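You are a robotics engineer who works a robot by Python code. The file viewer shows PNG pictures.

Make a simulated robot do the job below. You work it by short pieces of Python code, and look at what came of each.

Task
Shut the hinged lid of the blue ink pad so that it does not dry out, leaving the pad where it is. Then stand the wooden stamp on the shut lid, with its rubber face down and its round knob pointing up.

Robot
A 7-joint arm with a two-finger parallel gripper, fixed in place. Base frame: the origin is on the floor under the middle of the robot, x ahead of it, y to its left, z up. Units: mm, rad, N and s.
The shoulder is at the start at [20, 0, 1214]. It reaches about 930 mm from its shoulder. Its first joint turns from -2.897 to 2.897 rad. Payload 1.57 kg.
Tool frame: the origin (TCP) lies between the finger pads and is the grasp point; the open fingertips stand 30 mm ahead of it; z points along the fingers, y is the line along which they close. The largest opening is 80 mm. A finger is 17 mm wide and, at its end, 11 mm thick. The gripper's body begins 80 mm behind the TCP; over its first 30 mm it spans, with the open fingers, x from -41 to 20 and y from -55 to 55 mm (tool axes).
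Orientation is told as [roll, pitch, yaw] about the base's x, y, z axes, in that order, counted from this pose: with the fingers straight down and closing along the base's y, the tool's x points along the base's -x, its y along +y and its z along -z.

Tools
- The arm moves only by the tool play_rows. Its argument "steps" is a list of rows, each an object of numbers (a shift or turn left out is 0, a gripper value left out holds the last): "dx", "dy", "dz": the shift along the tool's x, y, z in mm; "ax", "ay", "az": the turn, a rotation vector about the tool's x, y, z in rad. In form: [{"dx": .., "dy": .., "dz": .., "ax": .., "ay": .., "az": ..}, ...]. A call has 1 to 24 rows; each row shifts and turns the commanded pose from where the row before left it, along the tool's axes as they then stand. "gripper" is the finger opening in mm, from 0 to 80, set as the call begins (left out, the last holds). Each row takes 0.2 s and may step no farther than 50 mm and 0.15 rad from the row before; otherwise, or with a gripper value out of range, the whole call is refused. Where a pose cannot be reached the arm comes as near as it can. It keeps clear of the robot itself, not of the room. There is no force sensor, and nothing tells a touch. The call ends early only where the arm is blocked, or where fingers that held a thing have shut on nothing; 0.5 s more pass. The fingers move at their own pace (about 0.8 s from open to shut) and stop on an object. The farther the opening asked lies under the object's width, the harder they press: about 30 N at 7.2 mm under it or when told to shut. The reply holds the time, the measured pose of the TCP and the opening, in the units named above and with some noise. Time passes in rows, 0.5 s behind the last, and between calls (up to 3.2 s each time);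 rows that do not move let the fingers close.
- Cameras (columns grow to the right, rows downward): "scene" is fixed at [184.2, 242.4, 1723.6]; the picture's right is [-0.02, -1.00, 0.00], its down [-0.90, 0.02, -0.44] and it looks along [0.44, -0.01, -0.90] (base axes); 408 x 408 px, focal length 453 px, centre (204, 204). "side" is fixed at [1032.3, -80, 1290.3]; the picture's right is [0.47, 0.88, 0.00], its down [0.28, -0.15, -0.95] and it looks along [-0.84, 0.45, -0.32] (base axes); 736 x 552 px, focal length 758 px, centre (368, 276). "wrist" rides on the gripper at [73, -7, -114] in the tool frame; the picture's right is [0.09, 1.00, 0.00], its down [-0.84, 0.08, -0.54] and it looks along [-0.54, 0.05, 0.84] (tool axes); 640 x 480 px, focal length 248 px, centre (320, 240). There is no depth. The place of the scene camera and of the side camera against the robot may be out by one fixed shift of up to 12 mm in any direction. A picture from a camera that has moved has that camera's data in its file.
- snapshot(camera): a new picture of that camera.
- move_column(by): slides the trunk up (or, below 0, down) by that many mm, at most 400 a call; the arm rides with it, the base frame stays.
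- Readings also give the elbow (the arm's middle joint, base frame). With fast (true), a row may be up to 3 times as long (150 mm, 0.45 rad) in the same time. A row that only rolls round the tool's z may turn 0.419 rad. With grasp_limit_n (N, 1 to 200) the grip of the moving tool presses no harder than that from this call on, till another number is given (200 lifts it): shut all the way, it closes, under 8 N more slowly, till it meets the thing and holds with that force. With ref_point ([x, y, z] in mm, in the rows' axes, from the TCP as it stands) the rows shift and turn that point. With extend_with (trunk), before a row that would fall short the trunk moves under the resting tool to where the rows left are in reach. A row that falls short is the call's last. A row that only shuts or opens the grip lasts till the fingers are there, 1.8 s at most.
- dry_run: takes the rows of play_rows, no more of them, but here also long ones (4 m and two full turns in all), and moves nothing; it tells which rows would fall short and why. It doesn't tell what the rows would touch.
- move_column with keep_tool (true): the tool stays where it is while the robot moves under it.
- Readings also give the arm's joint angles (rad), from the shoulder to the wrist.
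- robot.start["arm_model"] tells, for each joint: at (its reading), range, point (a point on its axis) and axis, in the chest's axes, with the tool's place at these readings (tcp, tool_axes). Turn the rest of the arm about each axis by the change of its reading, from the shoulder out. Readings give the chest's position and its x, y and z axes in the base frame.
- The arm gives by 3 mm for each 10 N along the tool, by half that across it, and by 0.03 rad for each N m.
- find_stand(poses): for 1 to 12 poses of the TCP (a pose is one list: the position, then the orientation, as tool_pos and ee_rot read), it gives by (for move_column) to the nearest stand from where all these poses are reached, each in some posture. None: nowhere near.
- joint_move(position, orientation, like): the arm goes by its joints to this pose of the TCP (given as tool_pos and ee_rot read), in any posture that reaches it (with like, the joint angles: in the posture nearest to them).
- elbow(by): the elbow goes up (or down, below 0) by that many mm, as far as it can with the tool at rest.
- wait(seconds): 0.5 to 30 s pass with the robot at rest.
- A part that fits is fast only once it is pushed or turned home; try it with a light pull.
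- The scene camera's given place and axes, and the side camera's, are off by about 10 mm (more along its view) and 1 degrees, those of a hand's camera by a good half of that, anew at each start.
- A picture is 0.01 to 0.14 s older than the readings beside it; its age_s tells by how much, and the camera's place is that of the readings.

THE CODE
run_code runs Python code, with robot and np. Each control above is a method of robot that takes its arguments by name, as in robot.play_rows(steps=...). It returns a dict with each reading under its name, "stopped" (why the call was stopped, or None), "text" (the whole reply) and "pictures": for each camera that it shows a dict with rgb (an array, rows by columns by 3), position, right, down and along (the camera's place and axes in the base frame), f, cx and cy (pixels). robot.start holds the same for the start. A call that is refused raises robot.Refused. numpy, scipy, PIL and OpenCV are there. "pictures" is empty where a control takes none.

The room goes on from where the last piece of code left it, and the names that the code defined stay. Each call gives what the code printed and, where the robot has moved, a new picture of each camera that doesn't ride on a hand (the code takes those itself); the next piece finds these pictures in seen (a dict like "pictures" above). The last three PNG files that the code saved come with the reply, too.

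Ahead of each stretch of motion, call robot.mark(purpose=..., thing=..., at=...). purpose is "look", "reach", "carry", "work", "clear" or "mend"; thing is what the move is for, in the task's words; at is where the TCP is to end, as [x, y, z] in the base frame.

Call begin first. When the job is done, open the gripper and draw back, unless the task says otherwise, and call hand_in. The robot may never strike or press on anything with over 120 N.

Request:
begin()

```text
The code runs in /workdir/runs/start0.
time_s: 0.0
tool_pos: [380.2, 2.6, 1121.7]
ee_rot: [0.0, 0.0, 0.001]
width: 80.4
joint angles: [0.049, 0.169, 0.063, 2.183, -0.014, 0.789, 0.023]
elbow: [116.3, -1.1, 1565.6]
trunk travel left (down, up): [-394.0, 86.0]
chest position: [0.3, -0.4, 1213.9]
chest axes: [[1.0, 0.0, 0.0], [0.0, 1.0, 0.0], [0.0, 0.0, 1.0]]
at 0 s; pictures: scene, side
```

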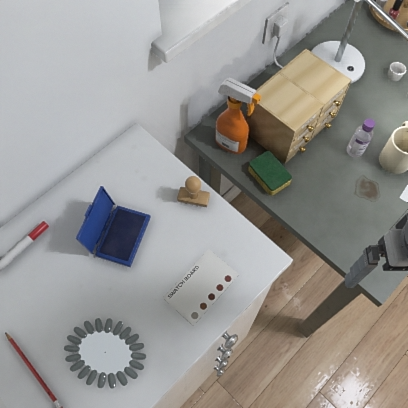

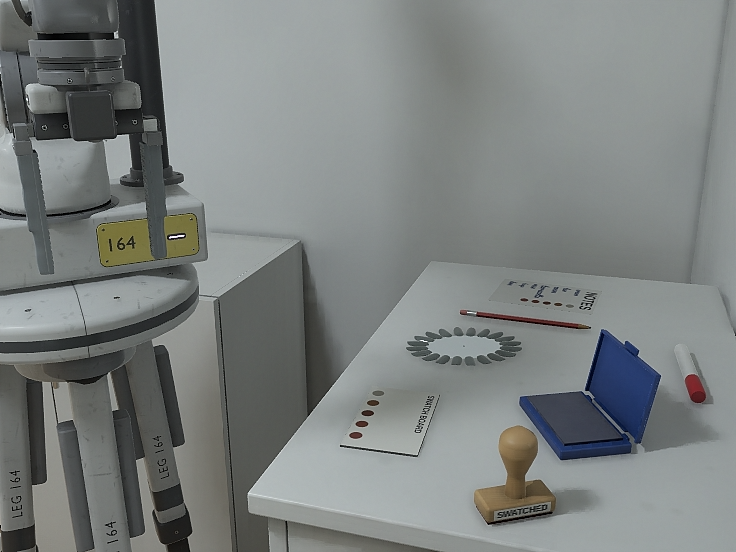

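```python
from PIL import Image
import cv2
print(robot.start.keys())
print(robot.start['text'])
print(robot.start['arm_model'])
P=robot.start['pictures']
for k,v in P.items():
    print(k,{a:b for a,b in v.items() if a!='rgb'})
def crop(p,box,s,name):
    im=Image.fromarray(p['rgb']).crop(box)
    im=im.resize((im.width*s,im.height*s),Image.BICUBIC); im.save(name)
crop(P['scene'],(60,160,230,280),6,'a.png')
crop(P['side'],(460,310,680,540),5,'b.png')
w=robot.snapshot(camera='wrist')
print(w['text'])
Image.fromarray(w['pictures']['wrist']['rgb']).save('c.png')
```

```text
dict_keys(['stopped', 'text', 'time_s', 'tool_pos', 'ee_rot', 'width', 'joint angles', 'elbow', 'trunk travel left (down, up)', 'chest position', 'chest axes', 'pictures', 'arm_model'])
time_s: 0.0
tool_pos: [380.2, 2.6, 1121.7]
ee_rot: [0.0, 0.0, 0.001]
width: 80.4
joint angles: [0.049, 0.169, 0.063, 2.183, -0.014, 0.789, 0.023]
elbow: [116.3, -1.1, 1565.6]
trunk travel left (down, up): [-394.0, 86.0]
chest position: [0.3, -0.4, 1213.9]
chest axes: [[1.0, 0.0, 0.0], [0.0, 1.0, 0.0], [0.0, 0.0, 1.0]]
{'at': [0.04939, 0.16982, 0.06213, 2.18288, -0.01484, 0.78924, 0.02217], 'range': [[-2.86234, 2.86234], [-1.46608, 2.05949], [-2.56563, 2.56563], [0.03491, 2.56563], [-2.86234, 2.86234], [-2.00713, 2.00713], [-3.00197, 3.00197]], 'point': [[20.0, 0.0, -140.0], [20.0, 0.0, 0.0], [38.2, -0.9, 106.4], [114.5, -2.6, 349.0], [215.8, -0.8, 296.7], [379.8, 2.8, 133.8], [379.8, 2.8, 63.8]], 'axis': [[0.0, 0.0, -1.0], [0.0494, 0.9988, 0.0], [0.1688, -0.0084, 0.9856], [-0.0118, 0.9999, 0.0105], [0.7096, 0.0158, -0.7044], [-0.0222, 0.9998, 0.0], [0.0, 0.0, -1.0]], 'slides': [False, False, False, False, False, False, False], 'tcp': [379.8, 2.8, -91.2], 'tool_axes': [[-1.0, -0.0001, 0.0], [-0.0001, 1.0, 0.0], [0.0, 0.0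, -1.0]]}
scene {'position': array([ 184.2,  242.4, 1723.6]), 'right': array([-0.0179, -0.9998,  0.    ]), 'down': array([-0.8995,  0.0161, -0.4367]), 'along': array([ 0.4366, -0.0078, -0.8996]), 'f': 452.8, 'cx': 204.0, 'cy': 204.0, 'age_s': 0.122}
wrist {'position': array([ 307.6,   -3.3, 1237.1]), 'right': array([-9.190e-02,  9.957e-01, -9.000e-04]), 'down': array([0.8369, 0.0778, 0.5418]), 'along': array([ 0.5396,  0.049 , -0.8405]), 'f': 248.5, 'cx': 320.0, 'cy': 240.0, 'age_s': 0.028}
side {'position': array([1032.3,  -80. , 1290.3]), 'right': array([0.471 , 0.8821, 0.    ]), 'down': array([ 0.2792, -0.1491, -0.9486]), 'along': array([-0.8368,  0.4468, -0.3165]), 'f': 758.3, 'cx': 368.0, 'cy': 276.0, 'age_s': 0.065}
taken
at 0 s; pictures: a.png, b.png, c.png
```

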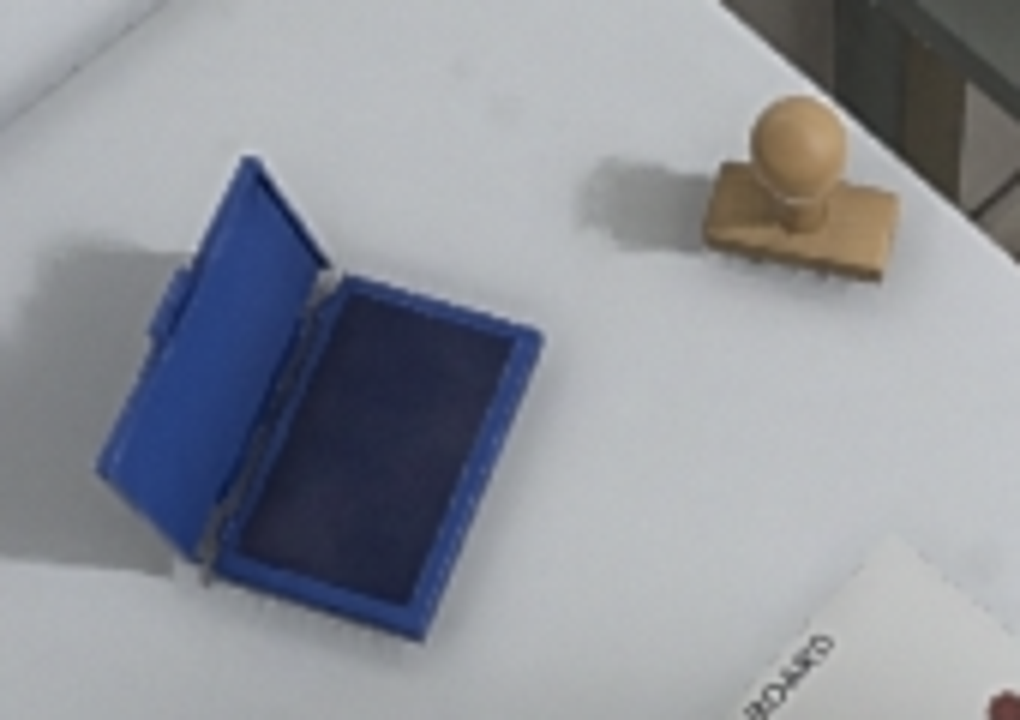

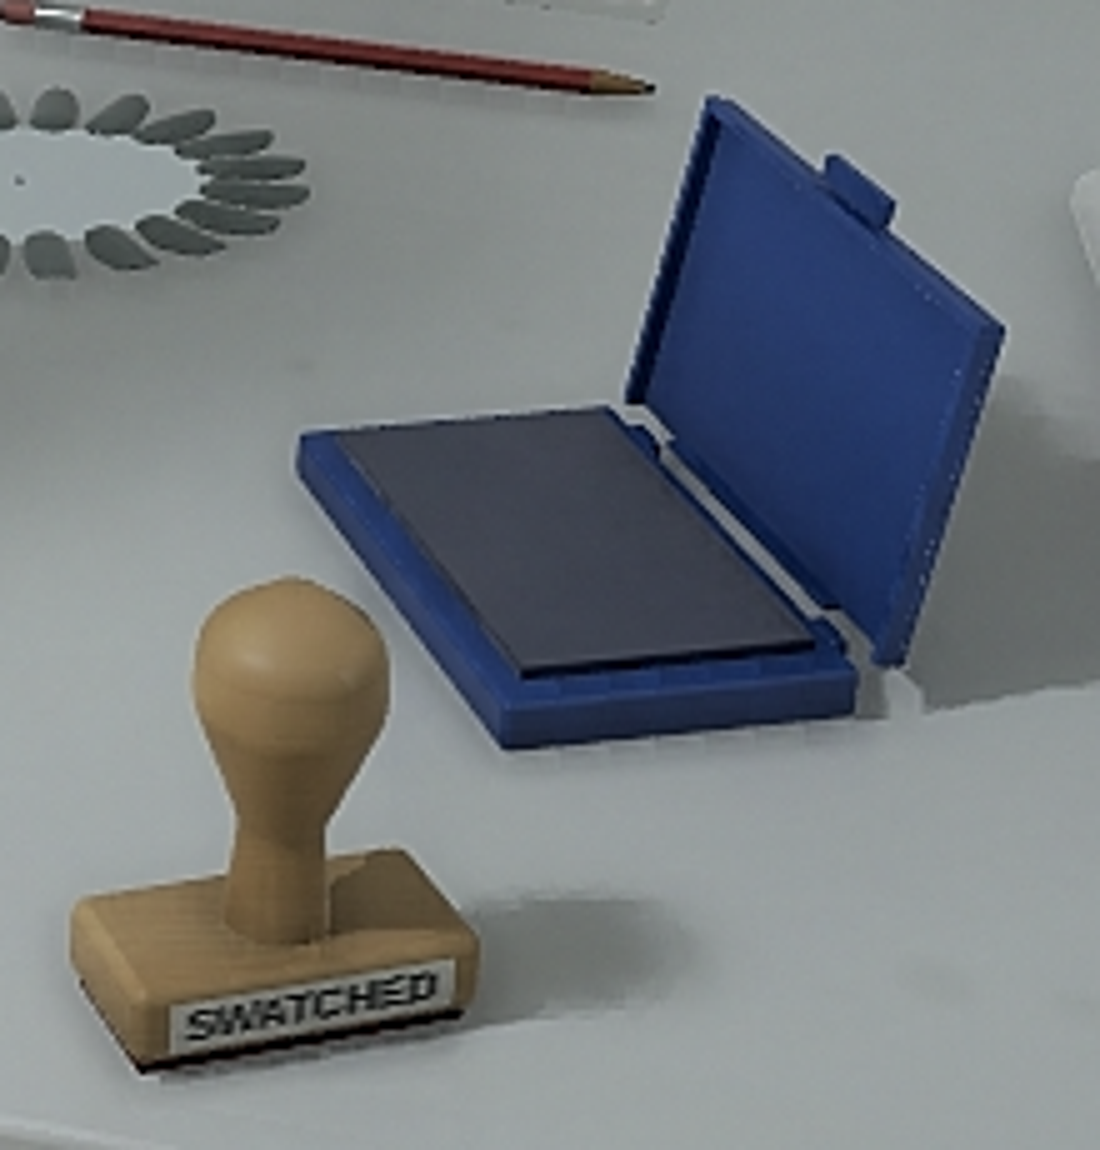

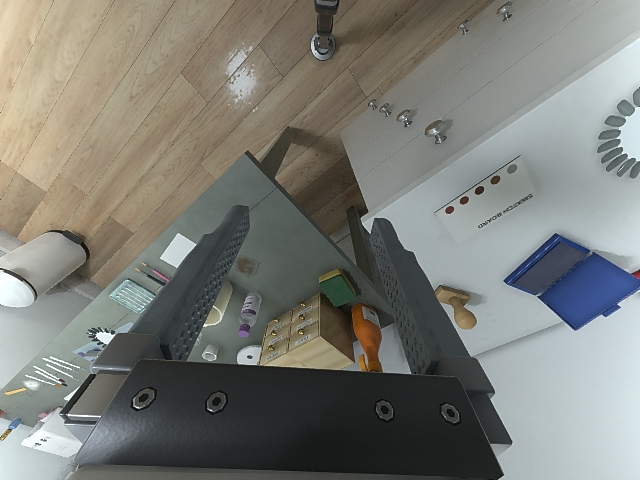

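```python
W0=w['pictures']['wrist']
crop(W0,(420,210,640,350),5,'c.png')
def ray(p,u,v):
    d=p['along']+p['right']*(u-p['cx'])/p['f']+p['down']*(v-p['cy'])/p['f']
    return np.array(p['position'],float),d/np.linalg.norm(d)
def tri(obs):
    A=np.zeros((3,3));b=np.zeros(3);rs=[ray(*o) for o in obs]
    for o,d in rs:
        M=np.eye(3)-np.outer(d,d);A+=M;b+=M@o
    x=np.linalg.solve(A,b)
    return x.round(1),[round(float(np.linalg.norm(np.cross(x-o,d))),1) for o,d in rs]
def proj(p,X):
    d=np.array(X,float)-p['position'];z=d@p['along']
    return np.array([p['cx']+p['f']*(d@p['right'])/z,p['cy']+p['f']*(d@p['down'])/z])
def onz(p,u,v,z):
    o,d=ray(p,u,v);return o+d*(z-o[2])/d[2]
sc=lambda u,v:(P['scene'],60+u/6,160+v/6)
sd=lambda u,v:(P['side'],460+u/5,310+v/5)
pts={'A':((250,157),(1000,325)),'B':((98,468),(714,97)),'C':((543,333),(505,708)),'D':((424,628),(303,435)),'E':((345,276),(855,675)),
'inkC':((515,340),(522,668)),'inkD':((408,602),(335,433)),'inkE':((355,295),(815,640)),'inkF':((240,552),(606,407)),
'knob':((798,143),(291,672)),'st1':((897,195),(140,1000)),'st2':((722,163),(476,935)),'st3':((882,265),(74,903)),'st4':((706,232),(402,850))}
for k,(a,b) in pts.items(): print(k,*tri([sc(*a),sd(*b)]))
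print(tri([(P['scene'],293,260),(P['side'],248,494)]))
```

```text
A [597.5 438.1 979.7] [15.1, 15.1]
B [492.  473.5 980.1] [13.5, 13.5]
C [566.5 354.5 908.8] [15.6, 15.6]
D [464.6 388.9 910.1] [16.0, 16.0]
E [589.4 420.7 908.5] [15.2, 15.2]
inkC [562.2 362.8 912.7] [15.1, 15.1]
inkD [471.7 392.9 913. ] [14.9, 14.9]
inkE [581.1 416.9 912.4] [16.2, 16.2]
inkF [491.  448.1 913.2] [16.6, 16.6]
knob [606.6 268.6 962.5] [15.2, 15.2]
st1 [611.7 237.  914.4] [15.6, 15.6]
st2 [625.5 295.3 915.3] [15.5, 15.5]
st3 [585.2 242.8 915. ] [15.7, 15.7]
st4 [599.8 301.  914.8] [15.9, 15.9]
(array([468.8,  82.3, 896.1]), [16.3, 16.3])
at 0 s; pictures: c.png
```

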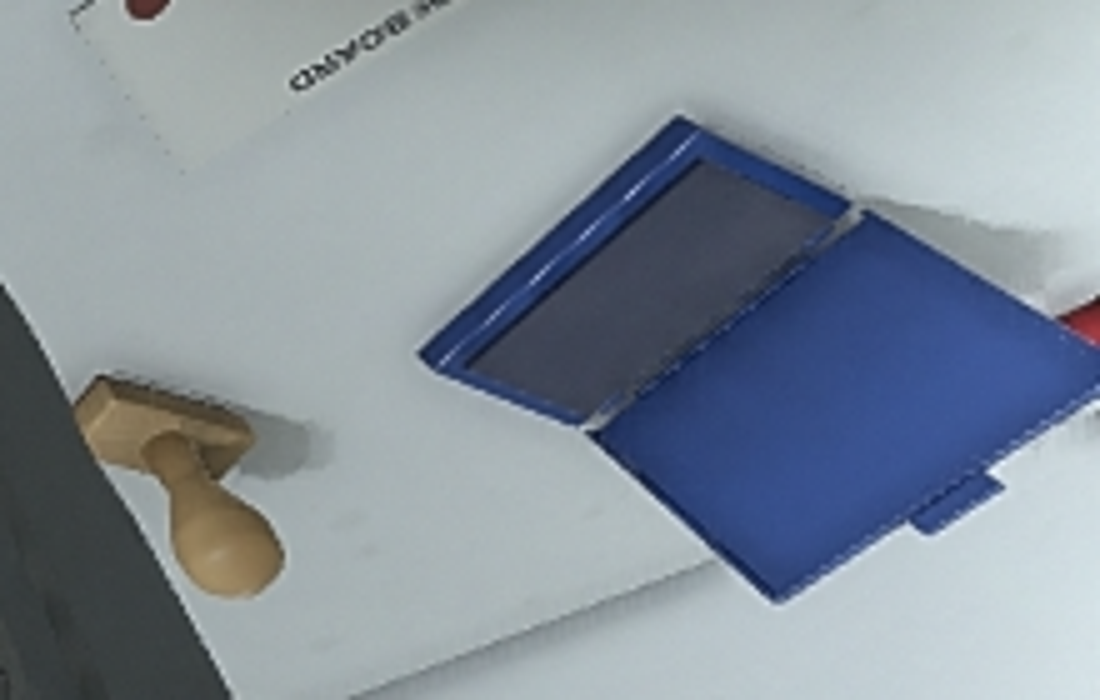

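```python
crop(P['scene'],(328,200,408,310),9,'a.png')
crop(P['side'],(0,100,200,300),5,'b.png')
crop(W0,(190,180,450,300),4,'c.png')
T=np.array(robot.start['tool_pos'])
for cam in (P['scene'],P['side'],W0):
    print([proj(cam,T+np.array([0,y,-30])).round(1) for y in (-40.2,40.2)])
```

```text
[array([394.7, 269.6]), array([339.4, 270.6])]
[array([ 42., 276.]), array([140.7, 262.3])]
[array([256.7, 207.8]), array([379.8, 218.1])]
at 0 s; pictures: a.png, b.png, c.png
```

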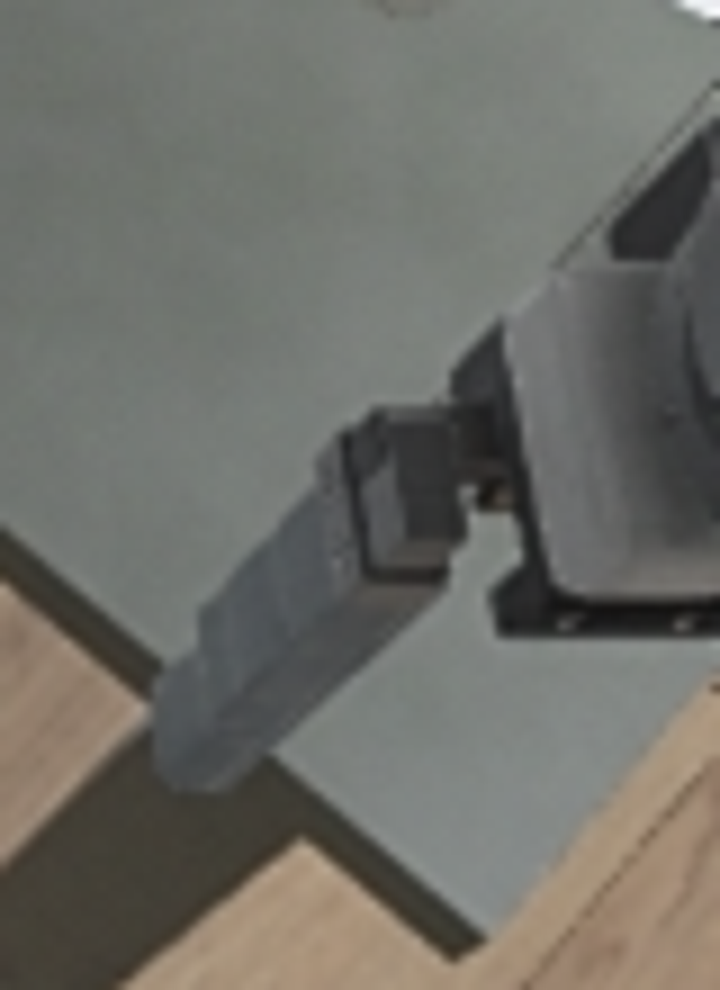

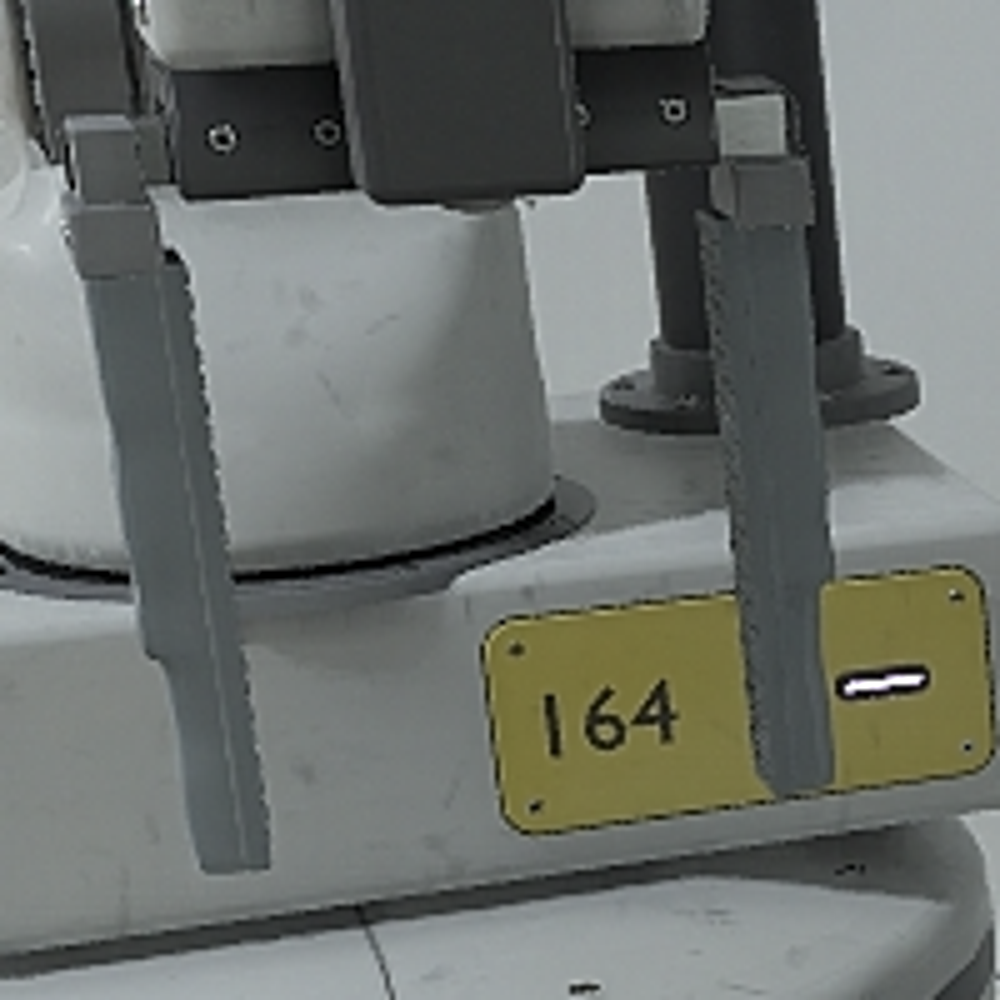

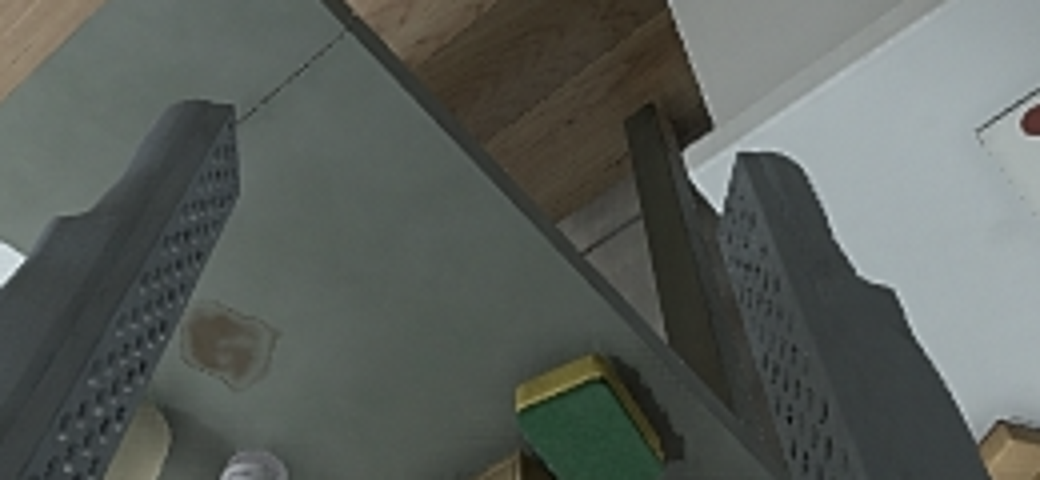

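```python
crop(P['scene'],(150,230,310,350),6,'a.png')
crop(P['side'],(230,300,530,530),4,'b.png')
crop(W0,(340,100,560,260),5,'c.png')
```

```text
at 0 s; pictures: a.png, b.png, c.png
```

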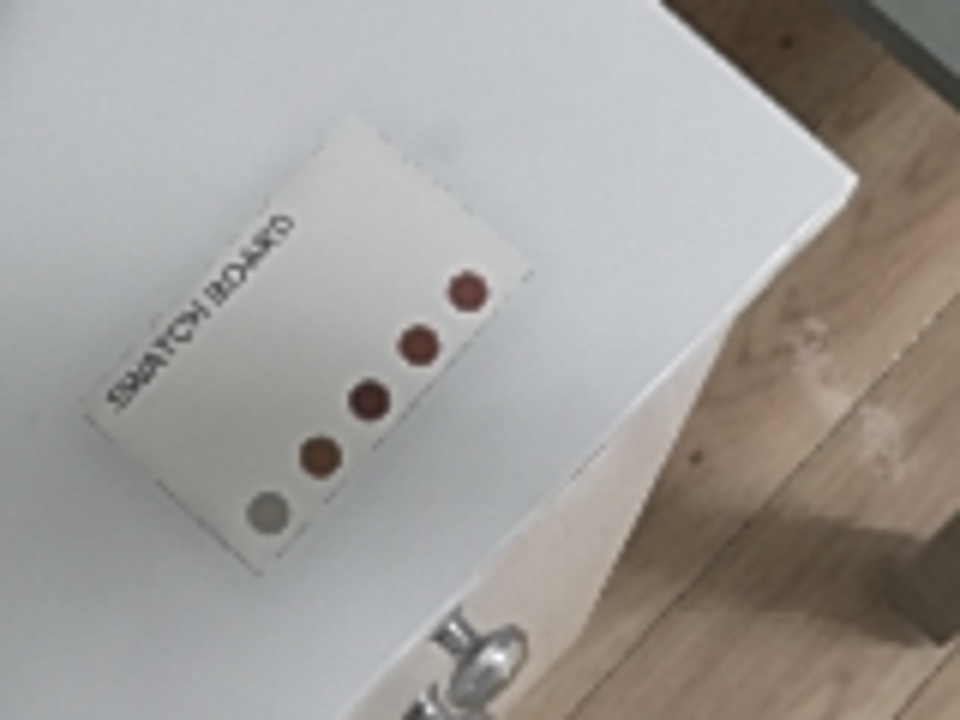

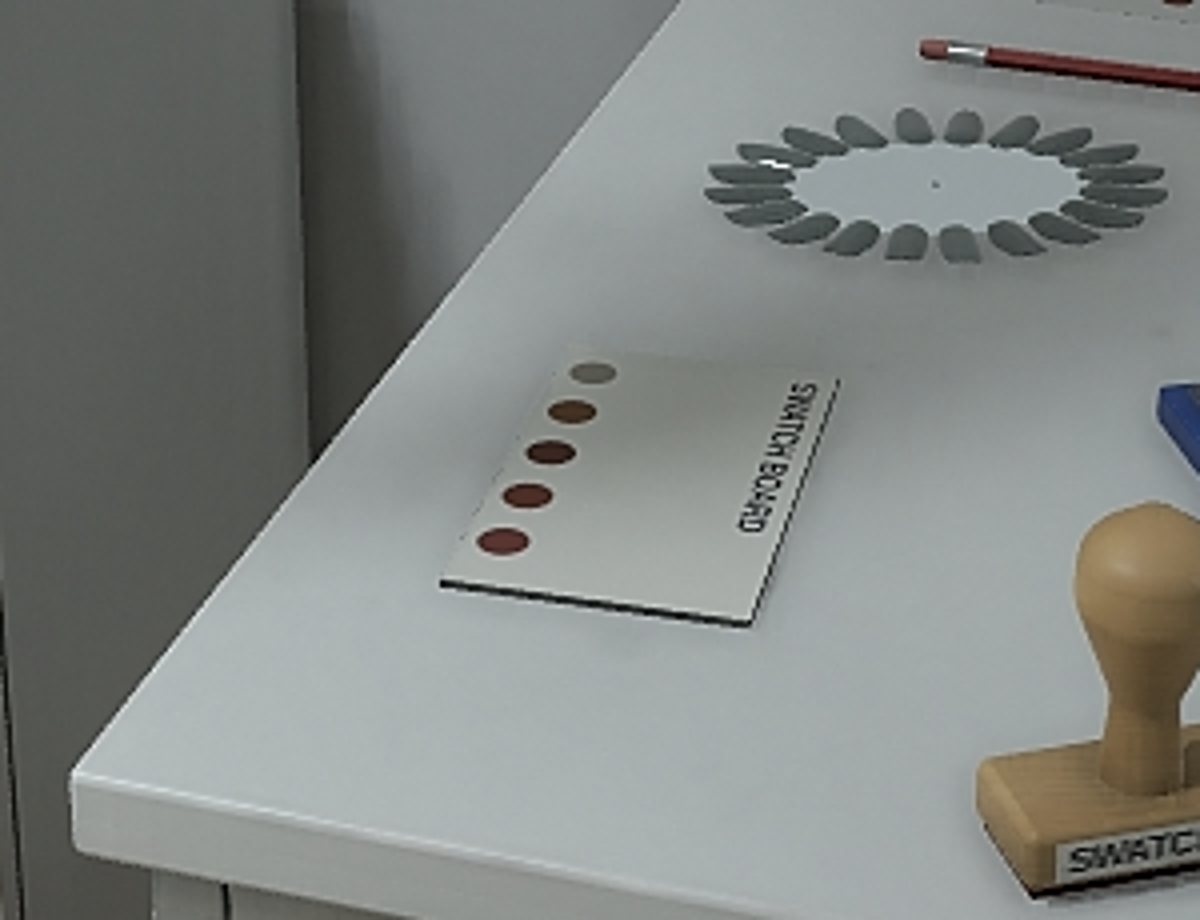

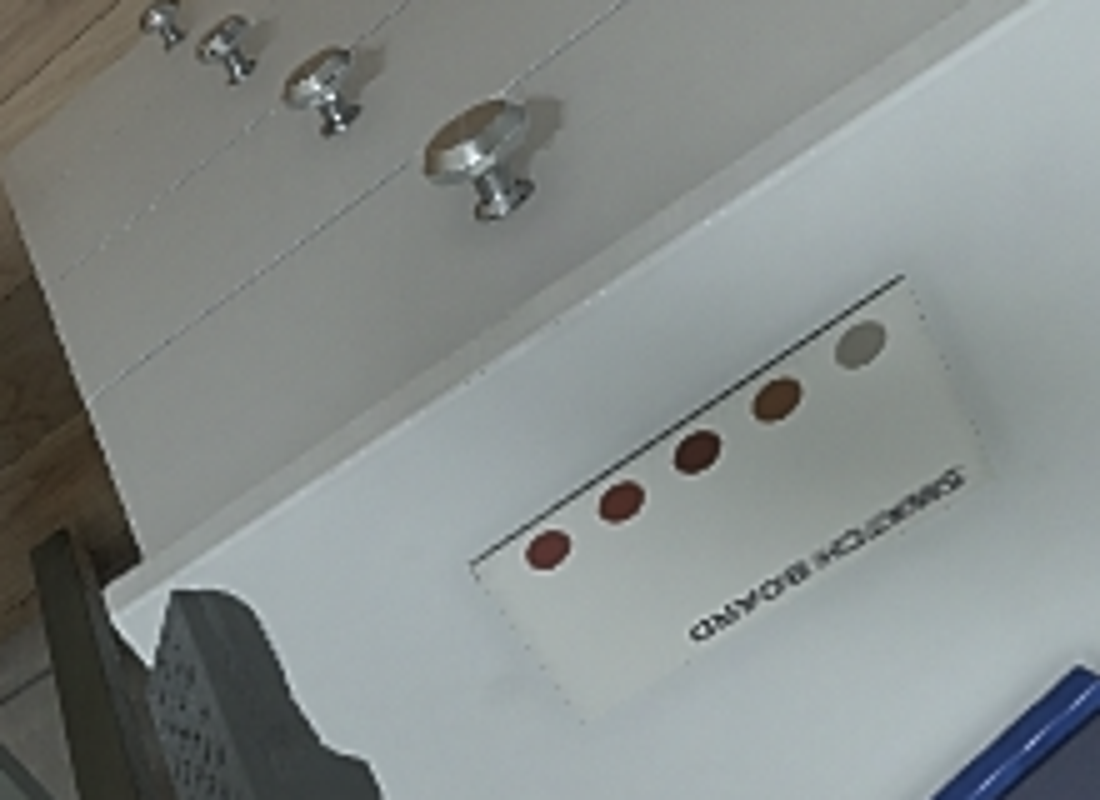

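```python
from scipy.spatial.transform import Rotation as Rot
from scipy.optimize import least_squares
R0=np.diag([-1.,1,-1])
def Rtool(rpy): return Rot.from_euler('xyz',rpy).as_matrix()@R0
views={'scene':(P['scene'],'scene'),'side':(P['side'],'side'),'w0':(W0,'wrist')}
def cr(x0,y0,s): return lambda u,v:(x0+u/s,y0+v/s)
a1=cr(60,160,6);b1=cr(460,310,5);c1=cr(420,210,5)
a2=cr(150,230,6);b2=cr(230,300,4);c2=cr(340,100,5)
obs={}
def add(n,**k):
    obs.setdefault(n,{}).update(k)
for k,(a,b) in pts.items(): add(k,scene=a1(*a),side=b1(*b))
add('A',w0=c1(778,602)); add('C',w0=c1(436,369)); add('D',w0=c1(699,130)); add('E',w0=c1(580,427))
add('inkC',w0=c1(470,371));add('inkD',w0=c1(706,162));add('inkE',w0=c1(578,413));add('inkF',w0=c1(830,216));add('knob',w0=c1(230,547))
for i,(a,b,c) in enumerate([((467,291),(503,541),(548,550)),((419,345),(527,495),(621,501)),((369,400),(551,452),(697,452)),((320,457),(572,411),(777,399)),((268,513),(593,373),(860,344))]):
    add('dot%d'%i,scene=a2(*a),side=b2(*b),w0=c2(*c))
add('sw1',scene=a2(534,272),side=b2(441,579),w0=c2(471,567))
add('sw2',scene=a2(352,112),side=b2(751,620),w0=c2(586,723))
add('sw3',scene=a2(80,407),side=b2(840,376),w0=c2(992,470))
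add('sw4',scene=a2(259,575),w0=c2(905,276))
add('tc',scene=a2(858,180),side=b2(73,772),w0=c2(112,616))
add('wheel',scene=(105,352.5),side=b2(936,184))
add('pencil',scene=(5.5,332.5),side=b1(655,89))
add('gtc',scene=(380,306),w0=(247.5,151.5))
known=[('side',T+[0,-40.2-5.5,-30],(235/5,100+870/5),1.5),('side',T+[0,40.2+5.5,-30],(797/5,100+790/5),1.5),
 ('scene',T+[0,40.2+5.5,-30],(328+195/9,200+738/9),1.5),
 ('w0',T+[0,-40.2,-30],(249.4,215),3),('w0',T+[0,40.2,-30],(372.3,226.5),3)]
flat=['dot%d'%i for i in range(5)]+['sw1','sw2','sw3','sw4']
def corr(p,x):
    M=np.stack([p['right'],p['down'],p['along']],1)
    M2=M@Rot.from_rotvec(x[3:6]).as_matrix()
    q=dict(p);q['position']=p['position']+M@x[:3];q['right'],q['down'],q['along']=M2.T
    return q
idx={'scene':0,'side':6,'wrist':12}
def solve(verbose=True):
    global CAL,X
    names=[n for n in obs if len(obs[n])>1]
    x0=np.concatenate([np.zeros(18)]+[tri([(views[v][0],*uv) for v,uv in obs[n].items()])[0] for n in names])
    def res(x):
        cams={v:corr(p,x[idx[c]:idx[c]+6]) for v,(p,c) in views.items()}
        r=[];XX={n:x[18+3*i:21+3*i] for i,n in enumerate(names)}
        for n in names:
            s=0.3 if n.startswith('dot') else 0.7
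            for v,uv in obs[n].items(): r+=list((proj(cams[v],XX[n])-uv)/s)
        for v,Xk,uv,s in known: r+=list((proj(cams[v],Xk)-uv)/s)
        for grp in (flat,['inkC','inkD','inkE','inkF']):
            zm=np.mean([XX[n][2] for n in grp]); r+=[(XX[n][2]-zm)/0.3 for n in grp]
        zm=np.mean([XX[n][2] for n in flat]); r+=[(XX['tc'][2]-zm+2.5)/1.0]
        r+=list(x[0:3]/[10,10,14])+list(x[3:6]/0.014)+list(x[6:9]/[10,10,14])+list(x[9:12]/0.014)+list(x[12:15]/[4,4,6])+list(x[15:18]/0.009)
        return np.array(r)
    s=least_squares(res,x0,loss='soft_l1',f_scale=2,x_scale='jac')
    CAL={c:s.x[i:i+6] for c,i in idx.items()}
    X={n:s.x[18+3*i:21+3*i] for i,n in enumerate(names)}
    cov=np.linalg.inv(s.jac.T@s.jac)
    if verbose:
        print('cost',s.cost)
        for c in CAL: print(c,CAL[c][:3].round(1),np.degrees(CAL[c][3:]).round(2))
        cams={v:corr(p,CAL[c]) for v,(p,c) in views.items()}
        for i,n in enumerate(names): print(n,X[n].round(1),np.sqrt(np.diag(cov)[18+3*i:21+3*i]).round(1),{v:round(float(np.linalg.norm(proj(cams[v],X[n])-uv)),1) for v,uv in obs[n].items()})
        for v,Xk,uv,s_ in known: print(v,(proj(cams[v],Xk)-uv).round(1))
solve()
```

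```text
cost 21.138006019708588
scene [-5.2 -5.6 14.1] [ 0.62 -0.69 -0.33]
side [-4.  -1.2  0.9] [-0.39 -0.5   0.06]
wrist [ 4.3 -4.1 -3.6] [0.12 0.15 0.15]
A [599.9 439.8 982.3] [4.  5.2 3. ] {'scene': 0.5, 'side': 0.4, 'w0': 0.2}
B [495.4 472.3 982.3] [3.7 5.4 3. ] {'scene': 0.9, 'side': 0.5}
C [571.4 356.2 911.8] [3.6 4.3 3.2] {'scene': 0.2, 'side': 0.3, 'w0': 0.6}
D [470.2 389.2 912.2] [3.2 4.6 3.1] {'scene': 0.8, 'side': 0.3, 'w0': 0.6}
E [593.1 422.  911.8] [4.  5.1 3.4] {'scene': 0.1, 'side': 0.6, 'w0': 0.9}
inkC [567.1 363.9 915.7] [3.5 4.4 3.1] {'scene': 0.2, 'side': 0.4, 'w0': 0.8}
inkD [477.6 392.6 915.7] [3.2 4.6 3.1] {'scene': 0.4, 'side': 0.6, 'w0': 0.8}
inkE [585.7 417.7 915.6] [3.9 5.  3.2] {'scene': 0.7, 'side': 0.7, 'w0': 1.4}
inkF [495.8 448.2 915.6] [3.6 5.3 3.2] {'scene': 0.9, 'side': 0.9, 'w0': 0.8}
knob [610.9 271.5 964.5] [3.5 3.5 2.6] {'scene': 0.5, 'side': 0.1, 'w0': 0.5}
st1 [617.8 239.5 917.4] [3.6 3.3 3. ] {'scene': 0.2, 'side': 0.1}
st2 [630.3 297.8 918.2] [3.9 3.9 3.1] {'scene': 0.1, 'side': 0.1}
st3 [591.8 244.9 918. ] [3.4 3.3 3. ] {'scene': 0.1, 'side': 0.0}
st4 [605.1 303.2 917.7] [3.7 3.9 3.1] {'scene': 0.2, 'side': 0.1}
dot0 [445.2 207.8 903.8] [2.2 2.6 2.7] {'scene': 0.2, 'side': 0.1, 'w0': 0.1}
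dot1 [428.2 223.1 903.8] [2.2 2.7 2.7] {'scene': 0.1, 'side': 0.1, 'w0': 0.0}
dot2 [411.6 238.6 903.8] [2.2 2.9 2.7] {'scene': 0.1, 'side': 0.1, 'w0': 0.1}
dot3 [394.6 253.8 903.8] [2.3 3.  2.7] {'scene': 0.1, 'side': 0.0, 'w0': 0.1}
dot4 [378.  269.1 903.7] [2.4 3.2 2.7] {'scene': 0.1, 'side': 0.1, 'w0': 0.1}
sw1 [452.7 187.1 903.6] [2.2 2.4 2.7] {'scene': 0.8, 'side': 0.4, 'w0': 0.2}
sw2 [504.  243.  903.7] [2.7 3.1 2.7] {'scene': 0.2, 'side': 0.1, 'w0': 0.1}
sw3 [410.5 326.8 903.6] [2.7 3.9 2.7] {'scene': 0.4, 'side': 0.8, 'w0': 1.0}
sw4 [359.8 271.9 903.7] [2.5 3.3 2.7] {'scene': 0.0, 'w0': 0.0}
tc [481.4  84.4 900.4] [2.1 1.6 2.6] {'scene': 0.3, 'side': 0.5, 'w0': 0.5}
wheel [316.2 423.9 902.7] [3.3 5.  3.3] {'scene': 0.1, 'side': 0.1}
pencil [350.7 600.7 905.1] [4.2 7.1 3.9] {'scene': 0.2, 'side': 0.1}
gtc [ 435.4 -132.8  720. ] [ 8.1  9.6 30.5] {'scene': 0.4, 'w0': 0.3}
side [ 0.2 -0.3]
side [-0.9 -0.1]
scene [-1.8  0.2]
w0 [1.3 0.5]
w0 [-1.  -1.4]
at 0 s; pictures: none, as the robot has not moved
```

```python
S=corr(P['scene'],CAL['scene'])
e1=onz(S,137,123,901);e2=onz(S,0,228,901);print(e1,e2,'marker',onz(S,47,224,908),onz(S,0,266,908))
ctr=(X['D']+X['E'])/2
u=X['C']-X['D']+X['A']-X['B']+X['inkC']-X['inkD']+X['inkE']-X['inkF'];u[2]=0;u/=np.linalg.norm(u)
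n=np.array([-u[1],u[0],0]);yaw=np.arctan2(n[1],n[0]);print(ctr,n,np.degrees(yaw))
hover=ctr+78*n;hover[2]=1055
d=(e2-e1)/np.linalg.norm(e2-e1);print('wall dist',np.cross(d,hover-e1)[2],hover)
cmdp=np.array([380.0,2.7,1122.3]);cmdR=Rtool([0,0,0])
def rows_for(poses,p=None,R=None):
    p=cmdp.copy() if p is None else p;R=cmdR.copy() if R is None else R
    rows=[]
    for q,Rq in poses:
        dl=R.T@(np.array(q)-p);a=Rot.from_matrix(R.T@Rq).as_rotvec()
        rows.append(dict(zip(['dx','dy','dz','ax','ay','az'],[float(v) for v in list(dl)+list(a)])))
        p=np.array(q,float);R=Rq
    return rows
def play(poses,**k):
    global cmdp,cmdR,last
    last=robot.play_rows(steps=rows_for(poses),**k)
    cmdp=np.array(poses[-1][0],float);cmdR=poses[-1][1]
    print(last['text']);print('cmd',cmdp.round(1),'stopped',last['stopped'])
    return last
def ease(N,ramp=0.25):
    t=(np.arange(N)+0.5)/N;v=np.minimum(1,np.minimum(t,1-t)/ramp);return np.cumsum(v)/v.sum()
def bez(ctrl,s):
    t=np.linspace(0,1,400)[:,None];c=[np.array(k,float)[None] for k in ctrl]
    while len(c)>1:c=[a*(1-t)+b*t for a,b in zip(c[:-1],c[1:])]
    c=c[0];L=np.r_[0,np.cumsum(np.linalg.norm(np.diff(c,axis=0),axis=1))]
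    return np.stack([np.interp(np.array(s)*L[-1],L,c[:,i]) for i in range(3)],1)
s=ease(15)
mid=cmdp+(hover-cmdp)*0.8;mid[2]=1110
path1=[(q,Rtool([0,0,yaw*t])) for q,t in zip(bez([cmdp,mid,hover],s),s)]
print(np.array([q for q,_ in path1]).round(0))
print(robot.dry_run(steps=rows_for(path1))['text'])
low=ctr-20*n;low[2]=948
b=hover.copy();b[2]=995
print(robot.dry_run(steps=rows_for(path1+[(b,path1[-1][1]),(low,path1[-1][1]),([611,271,1040],path1[-1][1]),([611,271,965],path1[-1][1])]))['text'])
```

```text
[802.08704081 397.2593612  901.        ] [552.79226247 651.49715399 901.        ] marker [557.21810412 557.60506709 908.        ] [472.25993414 632.98146111 908.        ]
[531.65206217 405.61319094 912.00053675] [0.30823353 0.95131072 0.        ] 72.04719308785585
wall dist 118.12772517190349 [ 555.69427739  479.81542734 1055.        ]
[[ 382.    8. 1122.]
 [ 388.   26. 1122.]
 [ 399.   54. 1120.]
 [ 414.   94. 1119.]
 [ 430.  137. 1116.]
 [ 445.  180. 1113.]
 [ 461.  223. 1110.]
 [ 477.  266. 1105.]
 [ 493.  308. 1100.]
 [ 508.  351. 1093.]
 [ 524.  393. 1085.]
 [ 538.  432. 1075.]
 [ 548.  459. 1065.]
 [ 554.  475. 1058.]
 [ 556.  480. 1055.]]
would fall short: row 14, 15 (row 14: the arm is stretched; short by 18.0 mm and 0.035 rad; no clear posture reaches the last pose from here; it does with the tool turned by [0.506, -0.157, 0.0] rad about the base axes; with extend_with the robot looks for a place from which the rows are in reach)
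would fall short: row 14, 15, 16 (row 14: the arm is stretched; short by 18.0 mm and 0.035 rad; another posture of the arm reaches the last pose; with extend_with the robot looks for a place from which the rows are in reach)
at 0 s; pictures: scene, side
```

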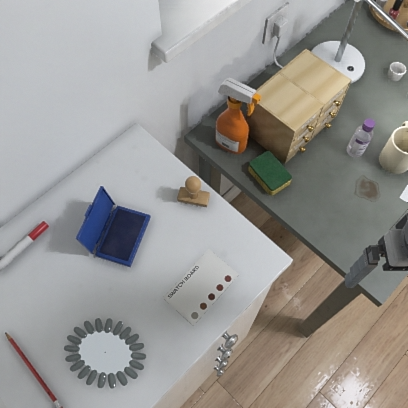

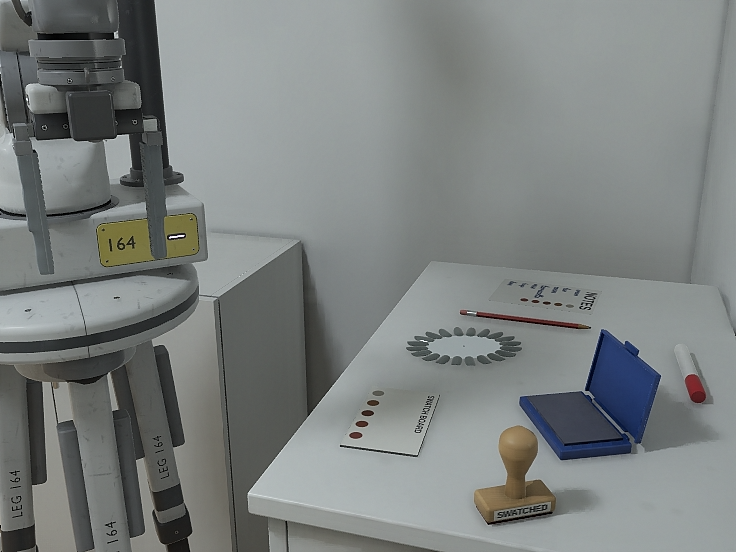

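```python
from scipy.spatial.transform import Slerp
ez=np.array([0,0,1.])
def Rlean(deg,yw=None):
    yw=yaw if yw is None else yw
    return Rot.from_rotvec(u*np.radians(deg)).as_matrix()@Rtool([0,0,yw])
print(Rlean(14)[:,2])
def padpt(nn,z,uu=0): 
    q=ctr+nn*n+uu*u;q[2]=z;return q
def slerp(Ra,Rb,s): return Slerp([0,1],Rot.from_matrix([Ra,Rb]))(np.clip(s,0,1)).as_matrix()
R1=Rlean(14)
hover=padpt(80,968)-(55+30)*R1[:,2]
s=ease(15)
mid=cmdp+(hover-cmdp)*0.8;mid[2]=1110
path1=list(zip(bez([cmdp,mid,hover],s),slerp(cmdR,R1,s)))
dr=robot.dry_run(steps=rows_for(path1+[(padpt(80,968)-30*R1[:,2],R1),(padpt(-20,948),Rlean(0)),([611,271,1040],Rlean(0)),([611,271,965],Rlean(0)),(padpt(0,1010),Rlean(0,yaw-1.65))]))
print(dr['text'],hover)
if 'would fall short' not in dr['text']:
    robot.mark(purpose='reach',thing='hinged lid of the blue ink pad',at=[float(v) for v in padpt(80,968)-30*R1[:,2]])
    play(path1,gripper=0)
    r1=robot.snapshot(camera='wrist');W1=r1['pictures']['wrist'];Image.fromarray(W1['rgb']).resize((1280,960),Image.BICUBIC).save('c.png')
```

```text
[ 0.07456844  0.23014289 -0.97029573]
every row is in reach [ 549.97242709  462.15590285 1050.47513673]
time_s: 3.4
tool_pos: [548.8, 463.4, 1050.5]
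ee_rot: [-0.003, -0.244, 1.26]
width: 0.0
joint angles: [-0.504, 1.077, 0.408, 0.911, -0.269, 0.993, -0.464]
elbow: [304.9, 171.0, 1357.8]
joints allow a turn about the tool's z of: [3.84, -2.793]
trunk travel left (down, up): [-394.0, 86.0]
chest position: [0.2, -0.3, 1213.9]
chest axes: [[1.0, 0.0, 0.0001], [0.0, 1.0, -0.0001], [-0.0001, 0.0001, 1.0]]
cmd [ 550.   462.2 1050.5] stopped None
at 3 s; pictures: scene, side, c.png
```

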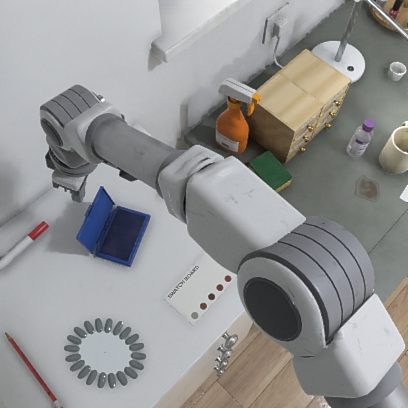

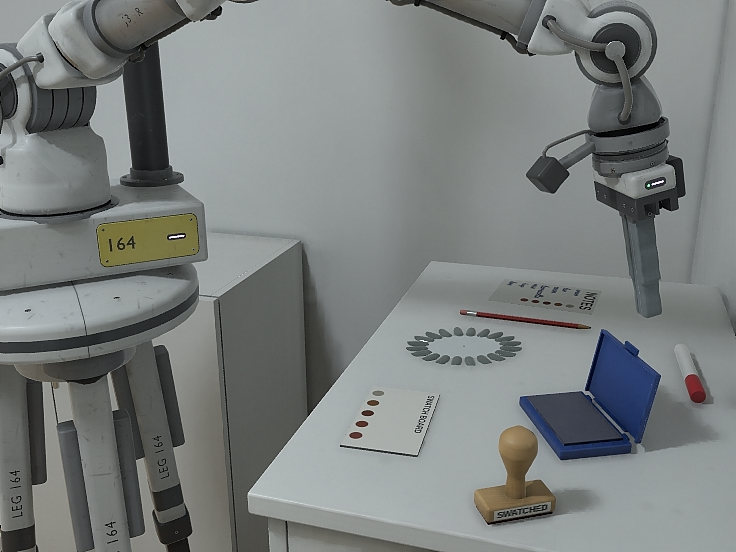

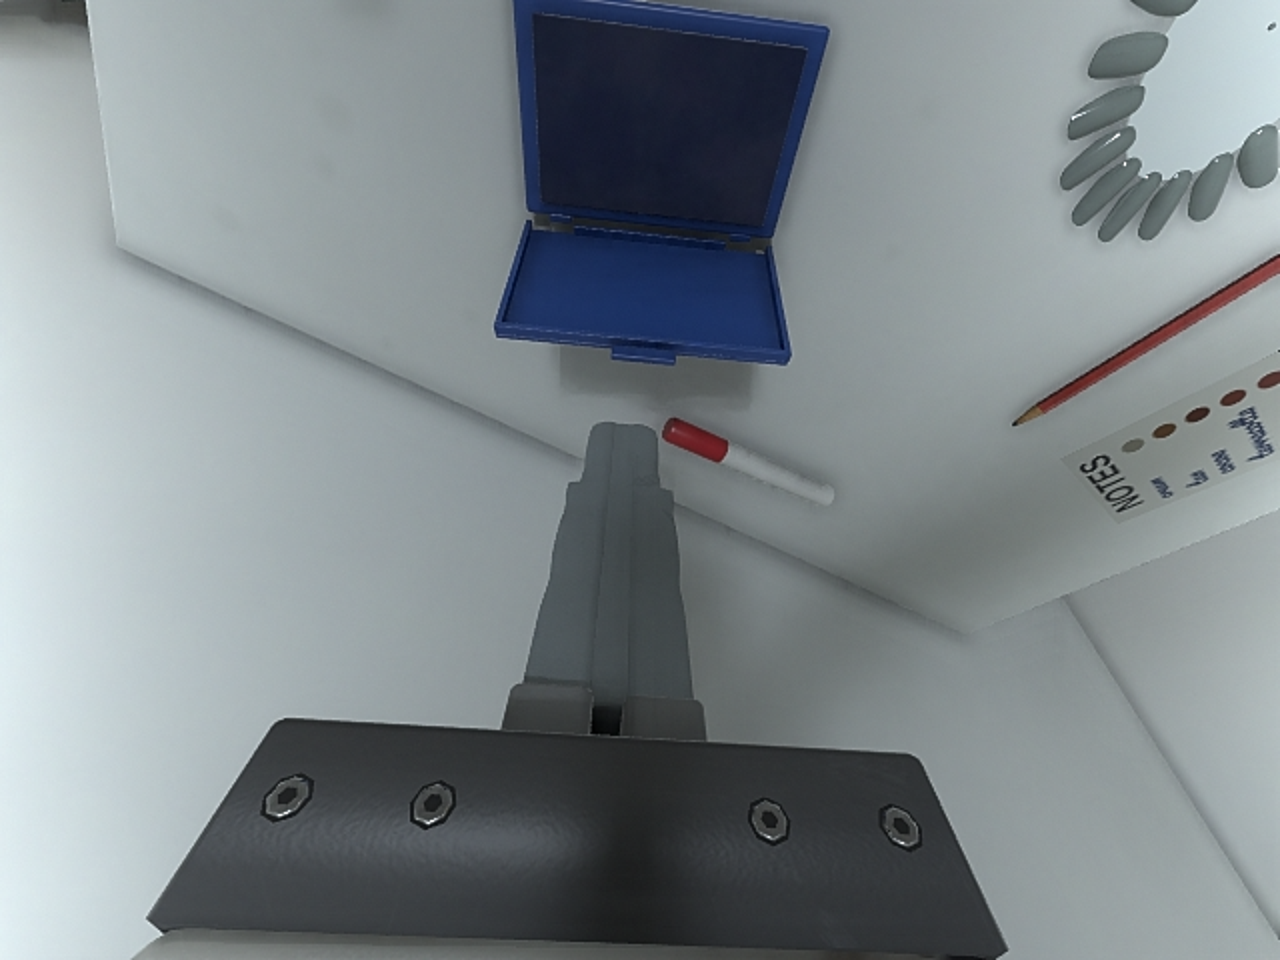

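```python
P1=dict(seen);L1=dict(last)
print(r1['text'],{a:b for a,b in W1.items() if a!='rgb'})
crop(P1['scene'],(40,160,160,280),8,'a.png')
crop(P1['side'],(560,260,700,470),6,'b.png')
crop(W1,(230,0,430,250),5,'c.png')
T1=np.array(L1['tool_pos']);RT1=Rtool(L1['ee_rot'])
for nm,p,c in (('scene',P['scene'],'scene'),('side',P['side'],'side'),('w',W1,'wrist')):
    print(nm,[proj(corr(p,CAL[c]),T1+RT1@[x,0,30]).round(1) for x in (-8.5,0,8.5)])
for k in ('A','B','D','inkC','inkD','inkE','inkF','pencil','wheel'): print(k,proj(corr(W1,CAL['wrist']),X[k]).round(1))
```

```text
taken {'position': array([ 525.7,  368.2, 1143.3]), 'right': array([-0.975 ,  0.2207, -0.0246]), 'down': array([0.1335, 0.6714, 0.7289]), 'along': array([ 0.1774,  0.7075, -0.6841]), 'f': 248.5, 'cx': 320.0, 'cy': 240.0, 'age_s': 0.046}
scene [array([ 71.5, 198.1]), array([ 76.2, 199.9]), array([ 80.9, 201.7])]
side [array([655.6, 309.4]), array([647.5, 312. ]), array([639.3, 314.5])]
w [array([312.9, 232.1]), array([313.9, 221.1]), array([314.9, 209.4])]
A [239.5 163.4]
B [390.3 175.8]
D [408.    6.1]
inkC [258.   -0.6]
inkD [397.8  16.4]
inkE [262.9  94.6]
inkF [375.6 108.4]
pencil [503.9 209.7]
wheel [635.1   5. ]
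at 3 s; pictures: a.png, b.png, c.png
```

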